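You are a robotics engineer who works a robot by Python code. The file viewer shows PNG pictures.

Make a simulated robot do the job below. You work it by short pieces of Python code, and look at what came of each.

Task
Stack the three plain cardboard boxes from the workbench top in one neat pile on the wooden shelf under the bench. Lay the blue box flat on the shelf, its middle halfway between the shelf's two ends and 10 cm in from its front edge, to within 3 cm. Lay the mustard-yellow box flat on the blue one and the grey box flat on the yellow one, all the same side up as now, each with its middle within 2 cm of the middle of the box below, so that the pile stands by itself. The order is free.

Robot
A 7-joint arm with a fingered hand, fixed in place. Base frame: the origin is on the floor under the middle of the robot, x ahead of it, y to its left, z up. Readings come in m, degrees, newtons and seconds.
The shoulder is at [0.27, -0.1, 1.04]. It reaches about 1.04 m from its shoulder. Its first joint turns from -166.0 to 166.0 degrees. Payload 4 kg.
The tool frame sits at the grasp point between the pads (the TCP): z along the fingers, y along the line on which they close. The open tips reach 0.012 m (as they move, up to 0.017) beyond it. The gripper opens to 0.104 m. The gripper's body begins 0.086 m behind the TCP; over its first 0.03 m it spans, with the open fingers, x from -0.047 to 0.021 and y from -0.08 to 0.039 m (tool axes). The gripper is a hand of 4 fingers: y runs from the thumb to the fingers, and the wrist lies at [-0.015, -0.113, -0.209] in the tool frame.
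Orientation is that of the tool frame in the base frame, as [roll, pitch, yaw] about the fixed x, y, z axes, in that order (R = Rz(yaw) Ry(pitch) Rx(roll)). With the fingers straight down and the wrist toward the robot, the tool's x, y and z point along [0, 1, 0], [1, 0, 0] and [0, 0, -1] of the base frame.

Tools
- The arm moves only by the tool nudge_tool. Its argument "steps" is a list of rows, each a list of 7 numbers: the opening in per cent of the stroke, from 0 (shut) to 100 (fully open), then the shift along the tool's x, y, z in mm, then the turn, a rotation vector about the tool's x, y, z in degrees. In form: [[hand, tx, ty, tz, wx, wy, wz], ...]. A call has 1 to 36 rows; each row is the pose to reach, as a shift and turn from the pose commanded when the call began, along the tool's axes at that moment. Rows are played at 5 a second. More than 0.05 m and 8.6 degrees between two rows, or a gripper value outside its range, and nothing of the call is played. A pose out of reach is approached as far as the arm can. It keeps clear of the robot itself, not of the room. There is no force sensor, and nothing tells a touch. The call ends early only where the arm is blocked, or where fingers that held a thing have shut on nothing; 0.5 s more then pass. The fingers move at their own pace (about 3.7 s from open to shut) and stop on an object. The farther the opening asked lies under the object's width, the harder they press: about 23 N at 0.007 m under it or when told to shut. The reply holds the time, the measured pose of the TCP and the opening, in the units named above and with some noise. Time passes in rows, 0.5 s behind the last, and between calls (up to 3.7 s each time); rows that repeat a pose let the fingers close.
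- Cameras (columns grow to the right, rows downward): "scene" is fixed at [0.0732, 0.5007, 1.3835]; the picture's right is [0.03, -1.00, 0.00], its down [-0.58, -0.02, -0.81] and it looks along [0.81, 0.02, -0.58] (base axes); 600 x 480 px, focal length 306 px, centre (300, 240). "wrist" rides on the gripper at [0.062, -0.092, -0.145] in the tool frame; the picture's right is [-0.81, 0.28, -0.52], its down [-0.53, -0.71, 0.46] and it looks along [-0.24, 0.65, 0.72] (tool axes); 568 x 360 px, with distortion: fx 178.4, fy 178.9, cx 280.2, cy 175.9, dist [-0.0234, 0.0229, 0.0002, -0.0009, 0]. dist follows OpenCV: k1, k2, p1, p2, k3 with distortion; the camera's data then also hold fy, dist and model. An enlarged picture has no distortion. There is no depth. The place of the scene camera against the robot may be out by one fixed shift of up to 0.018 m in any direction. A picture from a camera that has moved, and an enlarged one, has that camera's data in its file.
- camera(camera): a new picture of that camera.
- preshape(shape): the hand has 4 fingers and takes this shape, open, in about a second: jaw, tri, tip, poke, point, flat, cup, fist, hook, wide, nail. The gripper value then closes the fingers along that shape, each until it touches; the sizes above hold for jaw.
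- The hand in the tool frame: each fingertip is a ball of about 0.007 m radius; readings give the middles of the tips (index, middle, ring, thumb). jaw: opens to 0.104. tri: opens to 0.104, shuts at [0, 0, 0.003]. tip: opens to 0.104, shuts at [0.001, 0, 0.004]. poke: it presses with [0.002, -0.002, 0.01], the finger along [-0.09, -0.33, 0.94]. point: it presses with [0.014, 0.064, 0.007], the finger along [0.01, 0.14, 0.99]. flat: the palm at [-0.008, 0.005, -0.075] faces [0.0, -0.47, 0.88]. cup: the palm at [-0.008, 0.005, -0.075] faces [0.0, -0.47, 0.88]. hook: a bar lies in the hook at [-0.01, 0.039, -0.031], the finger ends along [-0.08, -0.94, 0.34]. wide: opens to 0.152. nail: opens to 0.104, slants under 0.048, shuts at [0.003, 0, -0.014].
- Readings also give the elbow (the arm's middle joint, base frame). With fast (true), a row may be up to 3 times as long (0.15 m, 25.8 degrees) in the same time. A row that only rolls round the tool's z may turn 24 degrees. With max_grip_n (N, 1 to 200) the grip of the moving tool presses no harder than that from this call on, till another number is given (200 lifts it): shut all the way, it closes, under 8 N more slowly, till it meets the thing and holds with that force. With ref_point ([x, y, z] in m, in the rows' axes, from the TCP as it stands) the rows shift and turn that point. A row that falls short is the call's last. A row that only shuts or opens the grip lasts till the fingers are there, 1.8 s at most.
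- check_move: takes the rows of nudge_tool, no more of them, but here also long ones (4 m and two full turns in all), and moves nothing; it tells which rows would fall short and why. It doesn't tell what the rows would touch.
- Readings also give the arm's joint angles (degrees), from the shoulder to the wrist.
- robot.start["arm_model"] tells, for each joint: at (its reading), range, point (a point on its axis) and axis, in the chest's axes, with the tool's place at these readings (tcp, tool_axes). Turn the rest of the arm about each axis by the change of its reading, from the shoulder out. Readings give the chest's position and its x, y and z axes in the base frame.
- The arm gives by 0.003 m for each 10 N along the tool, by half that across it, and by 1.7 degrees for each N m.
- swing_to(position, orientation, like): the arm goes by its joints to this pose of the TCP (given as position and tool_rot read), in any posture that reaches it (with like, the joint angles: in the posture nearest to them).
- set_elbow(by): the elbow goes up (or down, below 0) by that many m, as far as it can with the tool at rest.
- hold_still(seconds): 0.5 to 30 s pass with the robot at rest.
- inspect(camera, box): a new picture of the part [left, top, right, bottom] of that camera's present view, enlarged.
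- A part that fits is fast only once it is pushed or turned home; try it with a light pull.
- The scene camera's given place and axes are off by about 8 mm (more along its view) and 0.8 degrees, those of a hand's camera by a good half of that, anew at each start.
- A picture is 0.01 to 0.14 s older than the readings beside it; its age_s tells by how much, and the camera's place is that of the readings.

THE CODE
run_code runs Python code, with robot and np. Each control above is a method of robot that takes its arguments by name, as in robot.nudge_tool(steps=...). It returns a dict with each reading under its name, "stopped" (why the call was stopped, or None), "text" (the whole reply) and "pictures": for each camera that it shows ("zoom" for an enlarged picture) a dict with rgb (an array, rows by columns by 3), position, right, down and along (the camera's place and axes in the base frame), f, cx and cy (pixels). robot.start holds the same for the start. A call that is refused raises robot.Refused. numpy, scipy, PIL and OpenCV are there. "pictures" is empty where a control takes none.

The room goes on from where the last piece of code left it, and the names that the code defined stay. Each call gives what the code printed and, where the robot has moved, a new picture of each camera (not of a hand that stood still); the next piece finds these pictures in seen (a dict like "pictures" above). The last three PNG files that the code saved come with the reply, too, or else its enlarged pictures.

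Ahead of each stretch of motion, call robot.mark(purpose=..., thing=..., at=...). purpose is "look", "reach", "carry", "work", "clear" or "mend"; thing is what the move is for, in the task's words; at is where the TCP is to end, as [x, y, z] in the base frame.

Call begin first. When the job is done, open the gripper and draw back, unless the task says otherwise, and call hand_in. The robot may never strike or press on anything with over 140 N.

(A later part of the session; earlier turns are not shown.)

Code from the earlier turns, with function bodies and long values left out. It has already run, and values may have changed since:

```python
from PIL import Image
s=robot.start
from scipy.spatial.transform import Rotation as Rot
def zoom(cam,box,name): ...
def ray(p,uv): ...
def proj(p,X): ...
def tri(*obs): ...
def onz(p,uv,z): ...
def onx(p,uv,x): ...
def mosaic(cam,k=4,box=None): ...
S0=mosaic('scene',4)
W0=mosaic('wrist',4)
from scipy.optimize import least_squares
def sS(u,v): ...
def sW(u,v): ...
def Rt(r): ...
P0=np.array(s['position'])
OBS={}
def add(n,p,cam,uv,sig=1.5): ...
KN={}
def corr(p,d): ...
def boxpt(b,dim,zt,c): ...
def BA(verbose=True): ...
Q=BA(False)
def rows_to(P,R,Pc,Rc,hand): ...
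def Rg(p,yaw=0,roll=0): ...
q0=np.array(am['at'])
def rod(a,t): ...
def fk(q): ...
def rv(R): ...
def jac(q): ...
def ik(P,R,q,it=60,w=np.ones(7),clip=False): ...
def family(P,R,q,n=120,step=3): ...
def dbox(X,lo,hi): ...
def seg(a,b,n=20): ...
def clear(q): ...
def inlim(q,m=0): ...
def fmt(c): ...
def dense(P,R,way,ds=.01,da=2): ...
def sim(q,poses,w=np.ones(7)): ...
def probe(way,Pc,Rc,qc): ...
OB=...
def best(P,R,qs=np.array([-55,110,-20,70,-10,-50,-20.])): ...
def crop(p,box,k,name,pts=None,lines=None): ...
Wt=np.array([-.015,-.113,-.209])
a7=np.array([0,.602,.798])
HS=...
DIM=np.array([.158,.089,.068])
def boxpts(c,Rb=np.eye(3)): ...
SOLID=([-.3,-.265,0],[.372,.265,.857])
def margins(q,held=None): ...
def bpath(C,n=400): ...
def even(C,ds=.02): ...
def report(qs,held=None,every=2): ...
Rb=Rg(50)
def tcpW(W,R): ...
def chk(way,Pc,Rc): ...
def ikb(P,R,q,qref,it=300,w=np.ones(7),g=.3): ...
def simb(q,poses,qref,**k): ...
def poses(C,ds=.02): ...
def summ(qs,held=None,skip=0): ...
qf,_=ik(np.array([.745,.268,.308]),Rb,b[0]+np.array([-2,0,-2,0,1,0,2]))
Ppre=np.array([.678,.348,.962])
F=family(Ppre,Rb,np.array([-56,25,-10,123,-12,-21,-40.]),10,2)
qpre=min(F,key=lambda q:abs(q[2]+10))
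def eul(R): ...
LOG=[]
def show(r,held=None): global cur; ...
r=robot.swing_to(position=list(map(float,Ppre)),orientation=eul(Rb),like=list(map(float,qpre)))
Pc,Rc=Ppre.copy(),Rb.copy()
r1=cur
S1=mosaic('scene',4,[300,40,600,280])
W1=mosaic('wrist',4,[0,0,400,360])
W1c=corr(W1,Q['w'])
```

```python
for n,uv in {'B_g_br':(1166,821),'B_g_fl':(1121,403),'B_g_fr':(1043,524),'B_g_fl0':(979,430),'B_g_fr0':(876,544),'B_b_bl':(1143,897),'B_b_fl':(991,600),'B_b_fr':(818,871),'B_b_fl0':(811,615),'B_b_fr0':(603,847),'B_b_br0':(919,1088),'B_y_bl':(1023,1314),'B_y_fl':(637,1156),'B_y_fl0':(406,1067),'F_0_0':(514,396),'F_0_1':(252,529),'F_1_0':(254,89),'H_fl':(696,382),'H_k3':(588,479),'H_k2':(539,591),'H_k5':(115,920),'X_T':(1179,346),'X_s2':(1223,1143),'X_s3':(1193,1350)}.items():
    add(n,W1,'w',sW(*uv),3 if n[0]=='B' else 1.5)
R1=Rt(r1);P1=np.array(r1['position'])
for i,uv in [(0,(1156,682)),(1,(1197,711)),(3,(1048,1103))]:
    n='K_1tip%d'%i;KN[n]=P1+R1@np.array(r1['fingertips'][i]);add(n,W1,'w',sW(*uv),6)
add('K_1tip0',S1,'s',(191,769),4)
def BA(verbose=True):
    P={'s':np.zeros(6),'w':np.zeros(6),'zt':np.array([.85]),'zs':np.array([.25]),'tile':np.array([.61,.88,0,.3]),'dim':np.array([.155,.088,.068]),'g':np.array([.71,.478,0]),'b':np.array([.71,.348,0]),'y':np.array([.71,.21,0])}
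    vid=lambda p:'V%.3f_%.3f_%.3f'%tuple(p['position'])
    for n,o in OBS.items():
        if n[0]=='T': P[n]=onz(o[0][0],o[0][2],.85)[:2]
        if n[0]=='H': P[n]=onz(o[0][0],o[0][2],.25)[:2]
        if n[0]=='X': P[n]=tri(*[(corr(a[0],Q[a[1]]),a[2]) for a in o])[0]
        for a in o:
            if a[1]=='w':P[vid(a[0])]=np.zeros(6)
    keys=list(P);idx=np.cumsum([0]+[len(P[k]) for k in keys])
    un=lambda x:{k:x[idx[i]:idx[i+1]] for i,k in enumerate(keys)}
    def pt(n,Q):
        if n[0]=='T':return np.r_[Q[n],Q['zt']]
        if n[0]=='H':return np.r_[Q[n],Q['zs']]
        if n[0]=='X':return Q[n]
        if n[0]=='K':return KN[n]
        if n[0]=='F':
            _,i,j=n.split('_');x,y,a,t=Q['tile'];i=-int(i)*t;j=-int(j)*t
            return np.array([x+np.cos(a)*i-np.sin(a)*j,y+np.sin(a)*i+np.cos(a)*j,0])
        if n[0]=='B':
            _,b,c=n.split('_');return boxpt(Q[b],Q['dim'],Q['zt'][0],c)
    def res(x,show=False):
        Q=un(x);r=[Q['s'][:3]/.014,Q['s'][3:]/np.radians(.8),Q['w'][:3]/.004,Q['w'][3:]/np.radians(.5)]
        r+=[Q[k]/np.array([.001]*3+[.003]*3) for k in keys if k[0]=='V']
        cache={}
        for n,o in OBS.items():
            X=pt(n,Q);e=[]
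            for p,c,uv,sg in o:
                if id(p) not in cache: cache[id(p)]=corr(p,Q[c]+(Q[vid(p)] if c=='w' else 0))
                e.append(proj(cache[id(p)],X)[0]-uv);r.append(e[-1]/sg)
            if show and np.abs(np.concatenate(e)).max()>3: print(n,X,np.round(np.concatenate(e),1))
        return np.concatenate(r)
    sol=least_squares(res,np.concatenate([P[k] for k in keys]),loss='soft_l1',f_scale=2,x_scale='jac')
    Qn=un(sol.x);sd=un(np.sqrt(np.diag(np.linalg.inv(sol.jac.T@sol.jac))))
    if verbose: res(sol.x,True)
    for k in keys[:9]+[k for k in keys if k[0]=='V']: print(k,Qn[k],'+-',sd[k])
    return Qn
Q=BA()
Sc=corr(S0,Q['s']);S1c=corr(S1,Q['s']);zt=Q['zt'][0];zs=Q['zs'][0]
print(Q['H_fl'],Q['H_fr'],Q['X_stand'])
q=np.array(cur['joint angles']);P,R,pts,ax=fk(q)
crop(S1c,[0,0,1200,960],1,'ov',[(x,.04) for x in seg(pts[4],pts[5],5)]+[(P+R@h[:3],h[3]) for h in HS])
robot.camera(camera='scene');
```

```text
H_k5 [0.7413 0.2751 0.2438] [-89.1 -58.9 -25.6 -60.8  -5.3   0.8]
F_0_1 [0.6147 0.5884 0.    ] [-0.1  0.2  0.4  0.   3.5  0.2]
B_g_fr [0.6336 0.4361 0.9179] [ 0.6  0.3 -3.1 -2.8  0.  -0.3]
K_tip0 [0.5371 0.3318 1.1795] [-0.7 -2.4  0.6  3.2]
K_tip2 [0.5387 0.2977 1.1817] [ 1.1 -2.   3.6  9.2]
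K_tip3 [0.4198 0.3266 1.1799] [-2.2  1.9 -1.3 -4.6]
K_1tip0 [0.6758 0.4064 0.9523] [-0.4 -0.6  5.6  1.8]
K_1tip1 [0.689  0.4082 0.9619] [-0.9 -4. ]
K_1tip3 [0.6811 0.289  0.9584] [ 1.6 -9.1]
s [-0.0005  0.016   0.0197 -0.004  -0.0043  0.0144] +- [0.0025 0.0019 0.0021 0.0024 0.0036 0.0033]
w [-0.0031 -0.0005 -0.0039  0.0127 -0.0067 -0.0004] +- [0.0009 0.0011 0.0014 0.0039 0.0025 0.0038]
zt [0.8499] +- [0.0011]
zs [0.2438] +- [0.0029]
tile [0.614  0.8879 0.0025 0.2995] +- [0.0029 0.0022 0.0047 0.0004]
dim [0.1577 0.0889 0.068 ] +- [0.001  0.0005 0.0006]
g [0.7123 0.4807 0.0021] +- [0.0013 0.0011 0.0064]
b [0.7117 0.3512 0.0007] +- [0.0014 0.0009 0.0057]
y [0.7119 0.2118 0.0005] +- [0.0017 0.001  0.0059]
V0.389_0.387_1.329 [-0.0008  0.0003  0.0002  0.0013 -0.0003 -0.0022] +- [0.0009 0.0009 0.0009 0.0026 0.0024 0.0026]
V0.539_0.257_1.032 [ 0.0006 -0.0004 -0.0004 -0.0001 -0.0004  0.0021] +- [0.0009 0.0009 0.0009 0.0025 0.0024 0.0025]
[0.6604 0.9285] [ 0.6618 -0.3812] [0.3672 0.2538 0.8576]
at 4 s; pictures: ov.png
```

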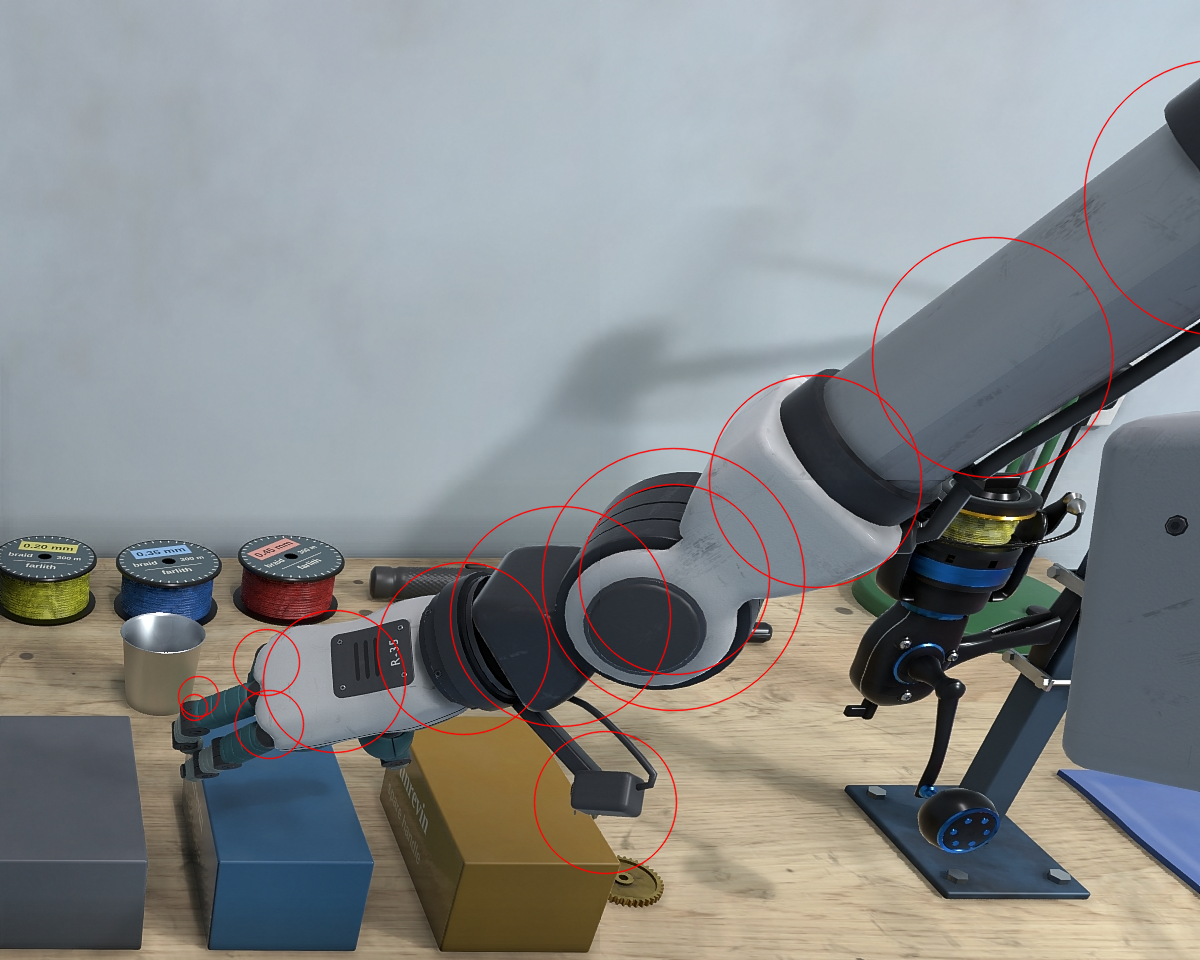

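```python
OBS['H_k5'].pop();add('H_k7',S0,'s',sS(1356,1342));add('H_k7',W1,'w',sW(115,920))
Q=BA(False);Sc=corr(S0,Q['s']);zt=Q['zt'][0];zs=Q['zs'][0]
print(Q['H_fl'],Q['H_fr'],Q['X_stand'])
def go(way,hand,held=None,**k):
    global Pc,Rc
    hs=np.broadcast_to(hand,len(way))
    r=robot.nudge_tool(steps=[rows_to(a[0],a[1],Pc,Rc,h) for a,h in zip(way,hs)],**k)
    Pc,Rc=np.array(way[-1][0],float),way[-1][1]
    show(r,held);print('measured-commanded',np.array(r['position'])-Pc,np.degrees(rv(Rt(r)@Rc.T)))
    return r
def timed(C,n,ramp=.25):
    X,L=bpath(C);t=(np.arange(n*20)+.5)/(n*20)
    v=np.minimum(1,np.minimum(t,1-t)/ramp+.05);sx=np.cumsum(v)[19::20];sx=sx/sx[-1]*L[-1]
    Y=np.stack([np.interp(sx,L,X[:,i]) for i in range(X.shape[1])],1)
    return [(y[:3],Rg(*y[3:])) for y in Y]
off=np.array([.0012,.0008,-.0016])
G=np.array([Q['b'][0]-.002,Q['b'][1]+.001,zt+Q['dim'][2]-.007])-off
print(G)
assert np.linalg.norm(G-[.709,.351,.912])<.005
qprev=np.array(cur['joint angles'])
way=timed([list(Pc)+[50,0],list(G+[-.015,0,.028])+[50,0],list(G)+[50,0]],6)
r=go(way,100)
print('min-norm',np.round(sim(qprev,way)[-1],1))
```

```text
s [-0.0016  0.0153  0.0199 -0.0049 -0.0023  0.0153] +- [0.0025 0.0018 0.0021 0.0024 0.0036 0.0033]
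w [-0.0034 -0.0006 -0.0043  0.0124 -0.0057 -0.0005] +- [0.0009 0.0011 0.0014 0.0039 0.0025 0.0037]
zt [0.8503] +- [0.0011]
zs [0.2469] +- [0.0027]
tile [0.6142 0.8876 0.0006 0.2997] +- [0.0028 0.0022 0.0047 0.0004]
dim [0.1574 0.0889 0.0679] +- [0.001  0.0005 0.0006]
g [0.7117 0.4803 0.0008] +- [0.0013 0.0011 0.0064]
b [0.711  0.3509 0.0005] +- [0.0014 0.0009 0.0057]
y [0.7112 0.2116 0.0003] +- [0.0017 0.001  0.006 ]
V0.389_0.387_1.329 [-0.0008  0.0002  0.0003  0.0001 -0.0006 -0.0015] +- [0.0009 0.0009 0.0009 0.0025 0.0024 0.0024]
V0.539_0.257_1.032 [ 0.0005 -0.0002 -0.0005  0.0012 -0.0001  0.0014] +- [0.0009 0.0009 0.0009 0.0025 0.0024 0.0024]
[0.6595 0.9265] [ 0.659 -0.38 ] [0.3665 0.2541 0.8582]
[0.7078 0.3511 0.9128]
clock: 6.2
position: [0.7073, 0.3504, 0.9117]
tool_rot: [-179.9, 40.0, -179.9]
finger_gap: 0.1019
shape: tri
fingertips: [[0.0079, 0.0573, 0.0033], [-0.0084, 0.0591, 0.0044], [-0.0248, -0.0081, -0.0555], [-0.0001, -0.0601, 0.0021]]
joint angles: [-54.2, 29.2, -8.4, 121.7, -11.4, -23.6, -42.4]
elbow: [0.4147, 0.0884, 1.3913]
joints allow a turn about the tool's z of: [40.0, -200.0]
chest position: [0.2727, 0.0, 1.0382]
chest axes: [[1.0, 0.0, -0.0016], [0.0, 1.0, -0.0002], [0.0016, 0.0002, 1.0]]
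model err [-0.0005 -0.0001  0.0017] E [0.4171 0.092  1.3902] ua_st=127 fa_st=259 e_b=316 fa_b=188 h_b=73 h_st=192 pole=123
measured-commanded [-0.0005 -0.0007 -0.0011] [-0.0766 -0.0001  0.0357]
min-norm [-53.9  29.4  -8.2 121.4 -11.8 -23.4 -42.1]
at 6 s; pictures: scene, wrist
```

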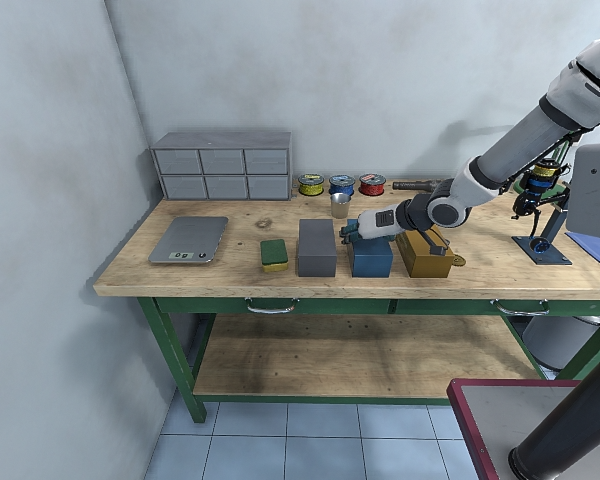

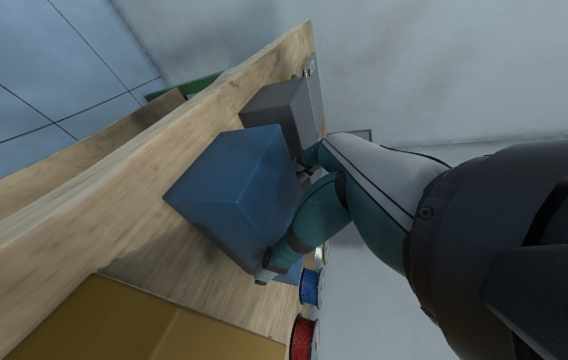

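```python
def edges(c,Rb_=np.eye(3),dim=None):
    dim=Q['dim'] if dim is None else dim
    V=[np.array([i,j,k]) for i in (-1,1) for j in (-1,1) for k in (-1,1)]
    return [(c+Rb_@(a*dim/2),c+Rb_@(b*dim/2)) for i,a in enumerate(V) for b in V[i+1:] if np.abs(a-b).sum()==2]
cb={k:np.r_[Q[k][:2],zt+Q['dim'][2]/2] for k in 'gby'}
W2=mosaic('wrist',4,[130,60,360,300]);S2=mosaic('scene',6,[320,200,420,280])
crop(corr(W2,Q['w']),[0,0,920,960],1,'w2',lines=edges(cb['b']))
crop(corr(S2,Q['s']),[0,0,600,480],2,'s2',lines=edges(cb['b']))
HS=np.array([list(Wt)+[.05],list(Wt+.05*a7)+[.045],list(Wt+.1*a7)+[.036],[.066,-.098,-.15,.027],[-.012,0,-.09,.037],[-.03,.03,-.07,.018],[.005,.03,-.07,.018],[-.01,.06,-.02,.012]])
OB['shelf']=([.659,-.39,.19],[1.15,.93,.247]);OB['top']=([.598,-.48,.81],[1.2,1.02,.85])
print('pole',[onz(Sc,sS(*u),Q['X_stand'][2]) for u in [(1828,1650),(1845,1700),(1850,1612)]])
for u in [(1852,1610),(2150,1305),(1950,1720),(2154,1545)]:
    o,d=ray(Sc,sS(*u));print(np.degrees(np.arctan2(d[1],d[0])),o)
qc=np.array(cur['joint angles'])
held=boxpts(cb['b']-cur['position'])@Rb
for yw,ym in [(20,.48),(30,.46),(40,.45)]:
    C=[list(Pc)+[50,0],[.708,.351,.965,50,0],[.56,.36,.975,50,0.2*yw],[.47,ym,.96,50,yw],[.475,ym+.02,.66,50,yw],[.55,ym,.46,50,yw*.7],[.75,.273,.37,50,0],[.75,.273,.308,50,0]]
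    way=timed(C,36,.1);qs=sim(qc,way);print(yw,summ(qs,held,4),np.round(qs[-1]),fmt(clear(qs[-1])));print(chk(way,Pc,Rc))
```

```text
pole [array([0.2543, 0.222 , 0.8582]), array([0.2381, 0.2242, 0.8582]), array([0.2675, 0.2065, 0.8582])]
-57.721906259498326 [0.0805 0.5025 1.3595]
-57.83518849138608 [0.0805 0.5025 1.3595]
-64.13685630920968 [0.0805 0.5025 1.3595]
-63.77787735544119 [0.0805 0.5025 1.3595]
20 ua_st=29 fa_st=26 e_b=6 fa_b=-3 h_b=70 h_st=38 pole=7 box_b=27 box_st=132 [-48. 112. -15.  66.  -6. -52. -37.] E=[0.53  0.175 0.843] W=[0.627 0.16  0.478] ua_stand=0.084 ua0_stand=0.102 fa_stand=0.158 e_bench=0.068 fa_bench=0.057 fa0_bench=0.055
every row is in reach
30 ua_st=36 fa_st=24 e_b=-8 fa_b=-19 h_b=70 h_st=26 pole=45 box_b=25 box_st=126 [-45. 112. -11.  66.  -8. -51. -42.] E=[0.545 0.163 0.847] W=[0.627 0.16  0.478] ua_stand=0.091 ua0_stand=0.11 fa_stand=0.173 e_bench=0.053 fa_bench=0.044 fa0_bench=0.045
every row is in reach
40 ua_st=42 fa_st=41 e_b=-23 fa_b=-31 h_b=70 h_st=31 pole=77 box_b=25 box_st=121 [-42. 111.  -6.  66. -11. -51. -46.] E=[0.56  0.149 0.85 ] W=[0.627 0.16  0.478] ua_stand=0.097 ua0_stand=0.116 fa_stand=0.188 e_bench=0.038 fa_bench=0.031 fa0_bench=0.035
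every row is in reach
at 6 s; pictures: scene, wrist, w2.png, s2.png
```

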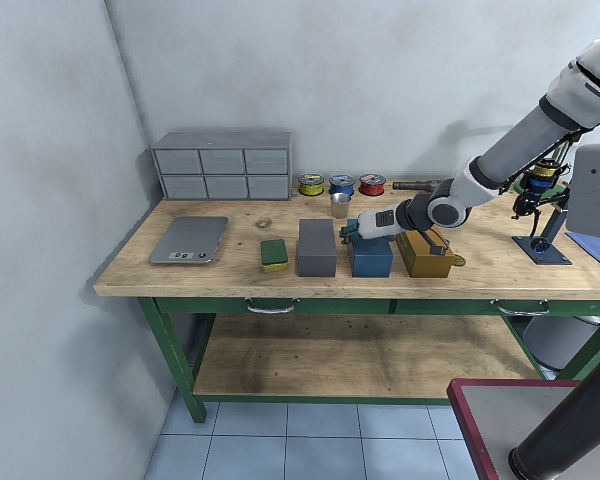

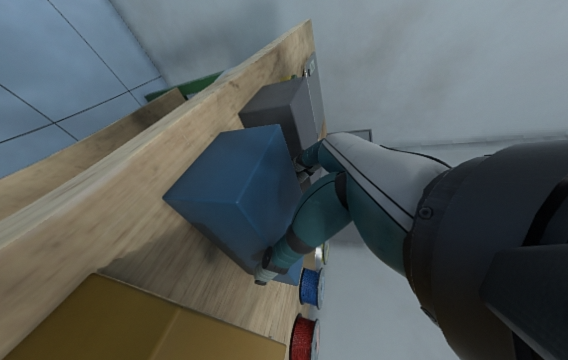

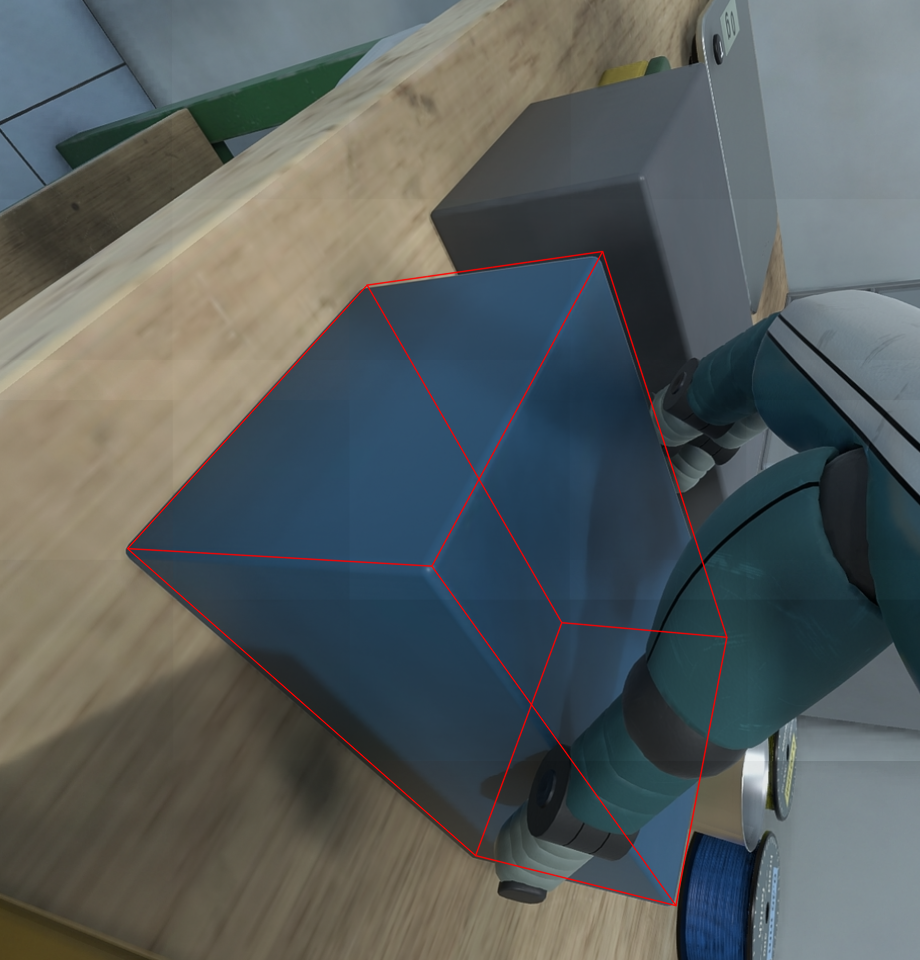

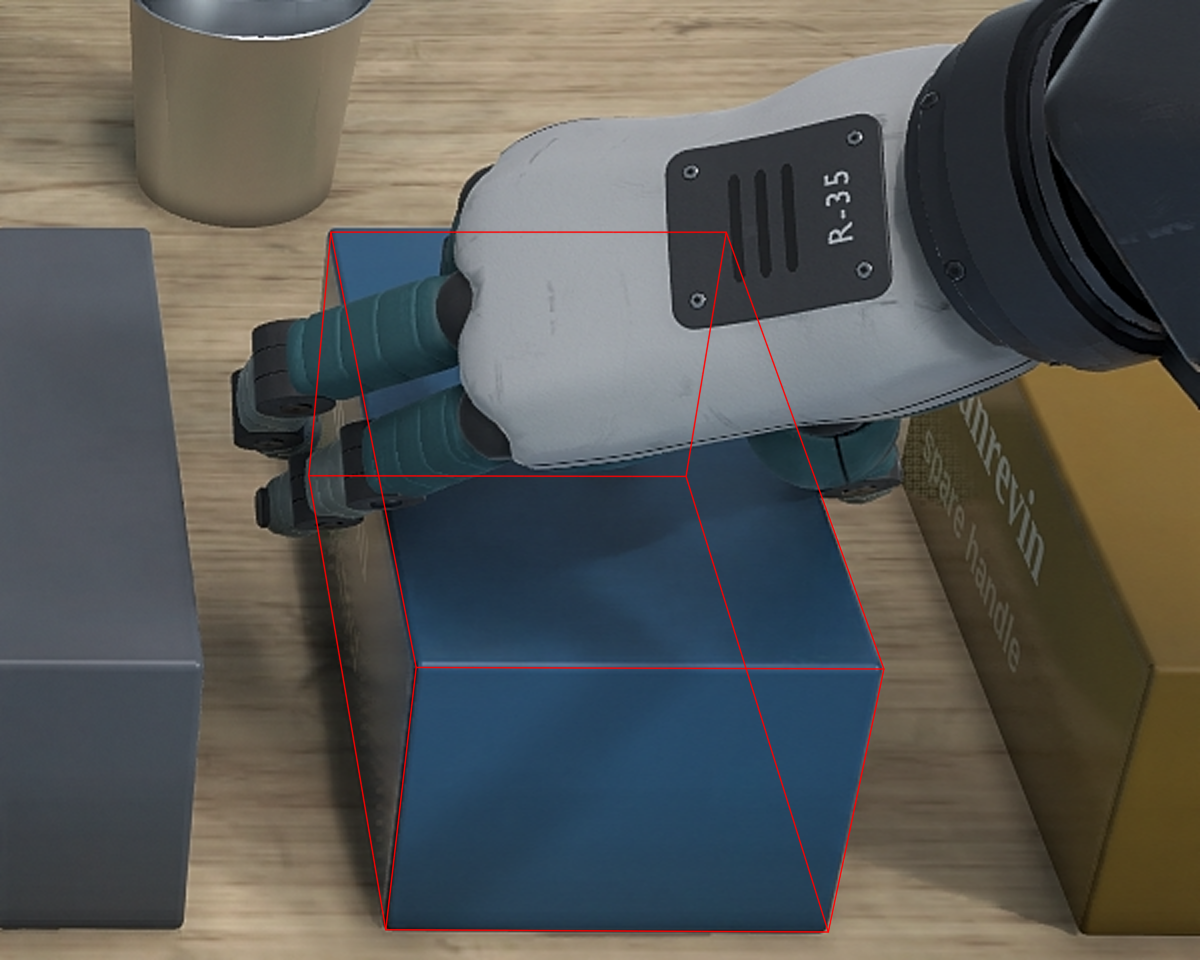

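```python
GR=65
Pg=Pc+[0,0,-.0015]
r=go([(Pg,Rc),(Pg,Rc)],[96,GR])
gb=dict(r);Pg_b=Pg.copy()
if 0.083<r['finger_gap']<0.099:
    robot.mark(purpose='carry',thing='blue box',at=[.755,.273,.307])
    r=go([(Pg+d,Rc) for d in np.array([[0,0,.004],[0,0,.012],[-.001,0,.024],[-.004,0,.034],[-.007,0,.039]])],GR,held)
W3=mosaic('wrist',4,[130,60,360,300]);S3=mosaic('scene',6,[320,200,420,280])
c3=cb['b']+np.array(cur['position'])-gb['position']
crop(corr(W3,Q['w']),[0,0,920,960],1,'w3',lines=edges(c3))
crop(corr(S3,Q['s']),[0,0,600,480],2,'s3',lines=edges(c3))
```

```text
clock: 7.1
position: [0.7073, 0.3504, 0.9114]
tool_rot: [-179.9, 40.0, -180.0]
finger_gap: 0.0898
shape: tri
fingertips: [[0.0084, 0.0493, 0.0036], [-0.0092, 0.0495, 0.0037], [-0.0255, -0.0056, -0.0577], [-0.001, -0.0549, 0.0033]]
joint angles: [-54.3, 29.3, -8.5, 121.7, -11.2, -23.6, -42.4]
elbow: [0.4171, 0.0944, 1.3897]
joints allow a turn about the tool's z of: [40.0, -200.0]
chest position: [0.2728, 0.0, 1.0382]
chest axes: [[1.0, 0.0, -0.0016], [0.0, 1.0, -0.0002], [0.0016, 0.0002, 1.0]]
model err [-0.0005 -0.0004  0.0011] E [0.4172 0.0927 1.3898] ua_st=127 fa_st=258 e_b=317 fa_b=187 h_b=72 h_st=199 pole=123
measured-commanded [-0.0005 -0.0007  0.0001] [-0.0766  0.     -0.0643]
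clock: 8.6
position: [0.7011, 0.3514, 0.9498]
tool_rot: [-179.9, 40.0, -179.9]
finger_gap: 0.0858
shape: tri
fingertips: [[0.0091, 0.0474, 0.0042], [-0.0083, 0.0489, 0.0041], [-0.0254, -0.0048, -0.0636], [0.0003, -0.0507, 0.0041]]
joint angles: [-54.6, 24.5, -8.0, 121.5, -11.6, -18.7, -42.1]
elbow: [0.3971, 0.0706, 1.406]
joints allow a turn about the tool's z of: [50.0, -200.0]
chest position: [0.2728, 0.0, 1.0382]
chest axes: [[1.0, 0.0, -0.0016], [0.0, 1.0, -0.0002], [0.0016, 0.0002, 1.0]]
model err [-0.0008 -0.0003  0.0017] E [0.3984 0.0691 1.4088] ua_st=127 fa_st=283 e_b=317 fa_b=226 h_b=111 h_st=218 pole=122 box_b=39 box_st=258
measured-commanded [ 0.0003  0.0003 -0.0005] [-0.0766 -0.0001  0.0357]
at 9 s; pictures: scene, wrist, w3.png, s3.png
```

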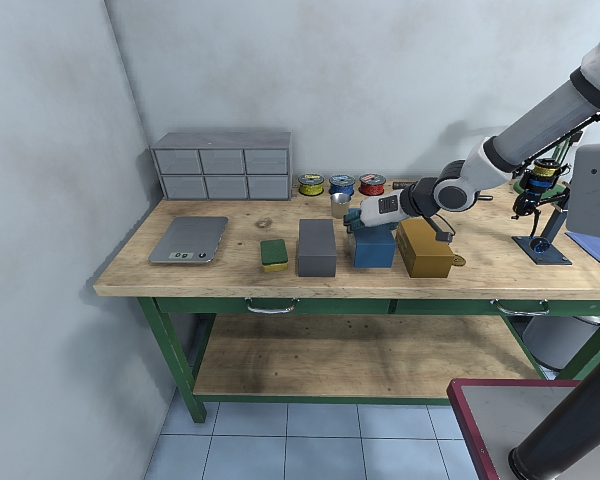

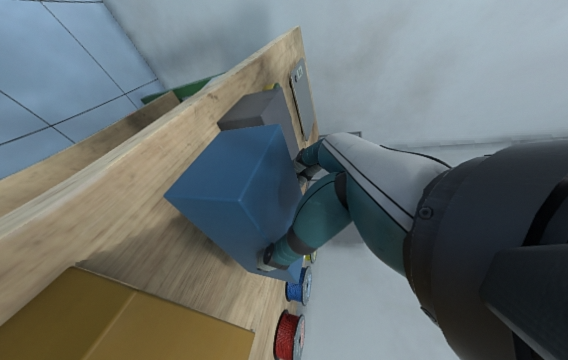

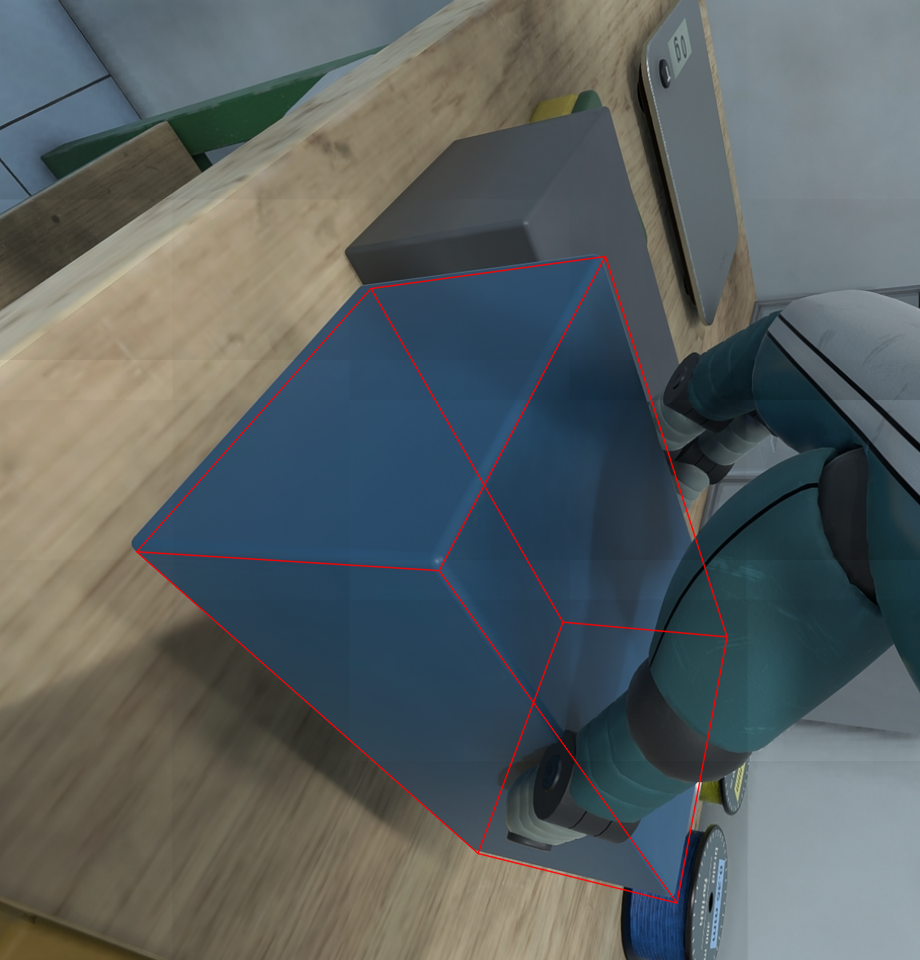

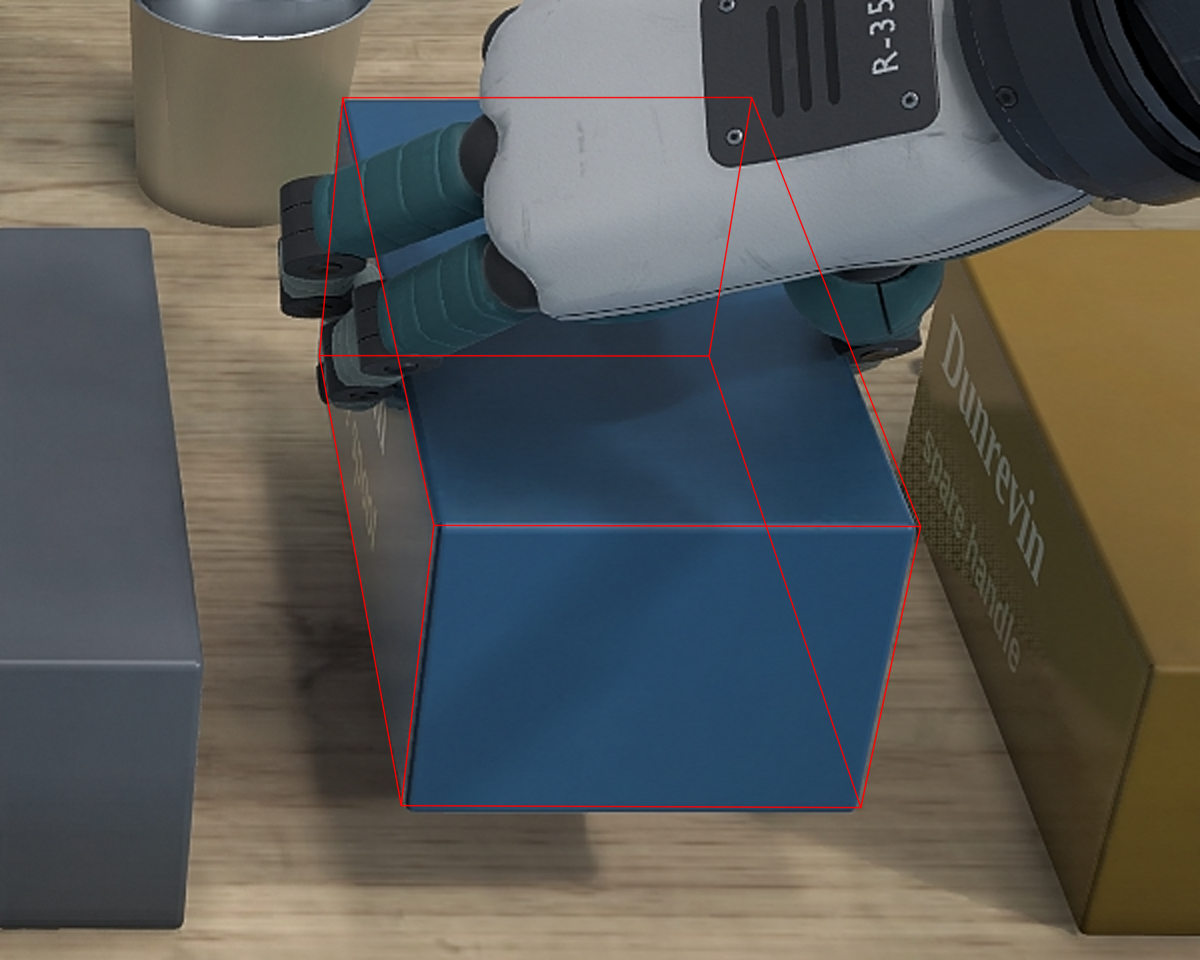

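```python
def margins(q,held=None):
    c=clear(q);P,R,pts,ax=fk(q);X=P+HS[:,:3]@R.T
    bench=lambda X:np.min([dbox(X,*o) for o in OB.values()],axis=0)
    pole=lambda X:dbox(X,[.249,.2,.85],[.249,.2,1.45])-.019
    m=dict(ua_st=c['ua_stand']-.052,fa_st=c['fa_stand']-.042,e_b=c['e_bench']-.06,fa_b=min(c['fa_bench'],c['fa0_bench'])-.042,h_b=(bench(X)-HS[:,3]).min(),h_st=(dbox(X,*SOLID)-HS[:,3]).min(),pole=min((pole(X)-HS[:,3]).min(),pole(seg(pts[1],pts[3])).min()-.052,pole(seg(pts[3],pts[5])).min()-.045))
    if held is not None:
        B=P+held@R.T;m['box_b']=min(dbox(B,*OB[k]).min() for k in ('top','drawer','h1'));m['box_st']=dbox(B,*SOLID).min()
        m['others']=min([dbox(B,*o).min() for o in OTH.values()])
    return m
OTH={k:(cb[k]-DIM/2,cb[k]+DIM/2) for k in 'gy'};OTH['sponge']=([.64,.535,.85],[.75,.63,.89])
qc=np.array(cur['joint angles'])
TG=np.array([.757,.273])
Ph=np.array([TG[0]-.004,TG[1],.328])
F=family(Ph,Rb,qf,8,1);qh=min(F,key=lambda q:abs(clear(q)['E'][0]-.497));print(np.round(qh,1),fmt(clear(qh)))
for yw,ym,end in [(25,.47,[.54,.45,.49,50,18]),(25,.47,[.58,.42,.45,50,14]),(25,.47,[.62,.385,.41,50,10]),(22,.47,[.66,.35,.38,50,6])]:
    C=[list(Pc)+[50,0],[.66,.351,.965,50,0],[.52,.352,.975,50,0.15*yw],[.465,ym,.95,50,yw],[.47,ym+.015,.75,50,yw],[.495,ym+.015,.55,50,yw],end]
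    way=timed(C,34,.15);qs=sim(qc,way);print(yw,summ(qs,held),np.round(qs[-1]));print('  ',chk(way,Pc,Rc))
    sw=[qs[-1]+(qh-qs[-1])*t for t in np.linspace(0,1,15)];print('   swing',summ(sw,held),min(fk(q)[0][2] for q in sw))
print(summ(sim(qh,[(Ph-[0,0,d],Rb) for d in (.01,.02,.025)]),held))
```

```text
[-56.3 111.8 -23.8  70.6  -1.9 -53.7 -26.3] E=[0.496 0.207 0.848] W=[0.63  0.16  0.498] ua_stand=0.074 ua0_stand=0.089 fa_stand=0.124 e_bench=0.102 fa_bench=0.079 fa0_bench=0.071
25 ua_st=128 fa_st=29 e_b=197 fa_b=107 h_b=111 h_st=27 pole=25 box_b=35 box_st=107 others=28 [-70.  85.  -5.  98.  -2. -56. -48.]
   every row is in reach
   swing ua_st=21 fa_st=33 e_b=42 fa_b=29 h_b=90 h_st=44 pole=55 box_b=195 box_st=162 others=353 0.32800000184194333
25 ua_st=100 fa_st=29 e_b=150 fa_b=80 h_b=111 h_st=28 pole=25 box_b=35 box_st=107 others=26 [-66.  91.  -6.  94.  -2. -57. -47.]
   every row is in reach
   swing ua_st=21 fa_st=48 e_b=42 fa_b=29 h_b=90 h_st=65 pole=73 box_b=235 box_st=173 others=393 0.32800000184194333
25 ua_st=76 fa_st=29 e_b=104 fa_b=55 h_b=111 h_st=28 pole=25 box_b=35 box_st=107 others=27 [-62.  96.  -7.  89.  -2. -57. -45.]
   every row is in reach
   swing ua_st=21 fa_st=68 e_b=42 fa_b=29 h_b=90 h_st=93 pole=92 box_b=275 box_st=192 others=433 0.32800000184194333
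22 ua_st=61 fa_st=26 e_b=70 fa_b=34 h_b=106 h_st=27 pole=14 box_b=35 box_st=107 others=29 [-59. 101. -10.  84.  -2. -57. -42.]
   every row is in reach
   swing ua_st=21 fa_st=81 e_b=42 fa_b=29 h_b=90 h_st=125 pole=107 box_b=305 box_st=220 others=464 0.32800000184194333
ua_st=9 fa_st=79 e_b=42 fa_b=33 h_b=65 h_st=207 pole=126 box_b=367 box_st=305 others=525
at 9 s; pictures: scene, wrist
```

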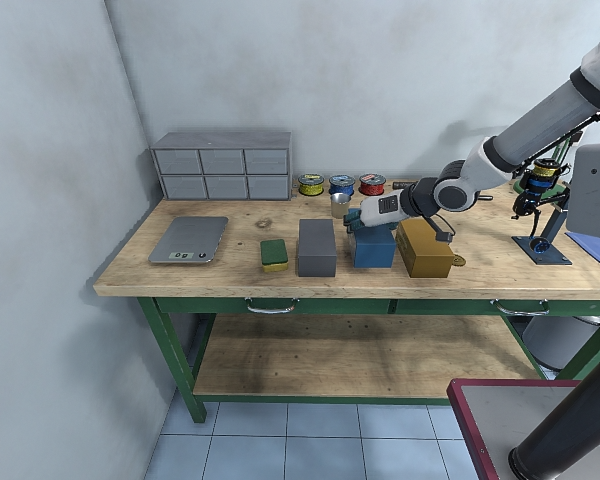

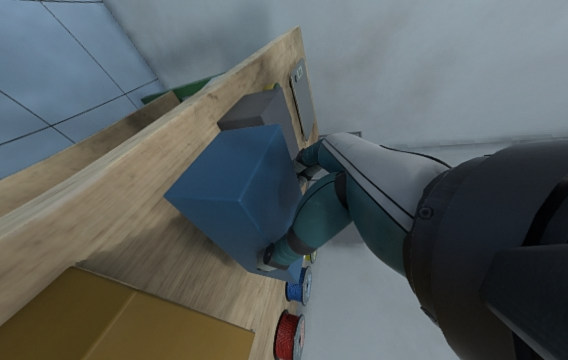

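```python
yw,ym=25,.47;MID=[.54,.45,.49,50,18]
C=[list(Pc)+[50,0],[.66,.351,.965,50,0],[.52,.352,.975,50,0.15*yw],[.465,ym,.95,50,yw],[.47,ym+.015,.75,50,yw],[.495,ym+.015,.55,50,yw],MID]
way=timed(C,28,.15);qs=sim(qc,way)
r=go(way,GR,held);print('min-norm',np.round(qs[-1],1))
r4=cur
W4=mosaic('wrist',4,[0,0,568,360]);S4=mosaic('scene',4,[200,0,600,480])
Image.fromarray(S4['rgb']).save('S4.png');Image.fromarray(W4['rgb']).save('W4.png')
```

```text
clock: 15.6
position: [0.5397, 0.4506, 0.4904]
tool_rot: [179.8, 40.1, -162.2]
finger_gap: 0.0851
shape: tri
fingertips: [[0.0091, 0.0474, 0.0042], [-0.0083, 0.0489, 0.0041], [-0.0247, -0.0044, -0.0659], [0.0003, -0.0507, 0.0041]]
joint angles: [-46.0, 88.3, 20.5, 98.5, -3.6, -54.7, -81.2]
elbow: [0.554, 0.2145, 1.0151]
joints allow a turn about the tool's z of: [330.0, -170.0]
chest position: [0.2716, -0.0003, 1.0383]
chest axes: [[1.0, 0.0, -0.0017], [0.0, 1.0, -0.0007], [0.0017, 0.0007, 1.0]]
model err [ 0.0004 -0.0011  0.0008] E [0.5563 0.2149 1.0145] ua_st=120 fa_st=80 e_b=109 fa_b=26 h_b=133 h_st=43 pole=146 box_b=194 box_st=162 others=352
measured-commanded [-0.0003  0.0006  0.0004] [ 0.1764 -0.0481 -0.0713]
min-norm [-70.1  85.1  -5.2  98.2  -1.9 -55.6 -48. ]
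at 16 s; pictures: scene, wrist, S4.png
```

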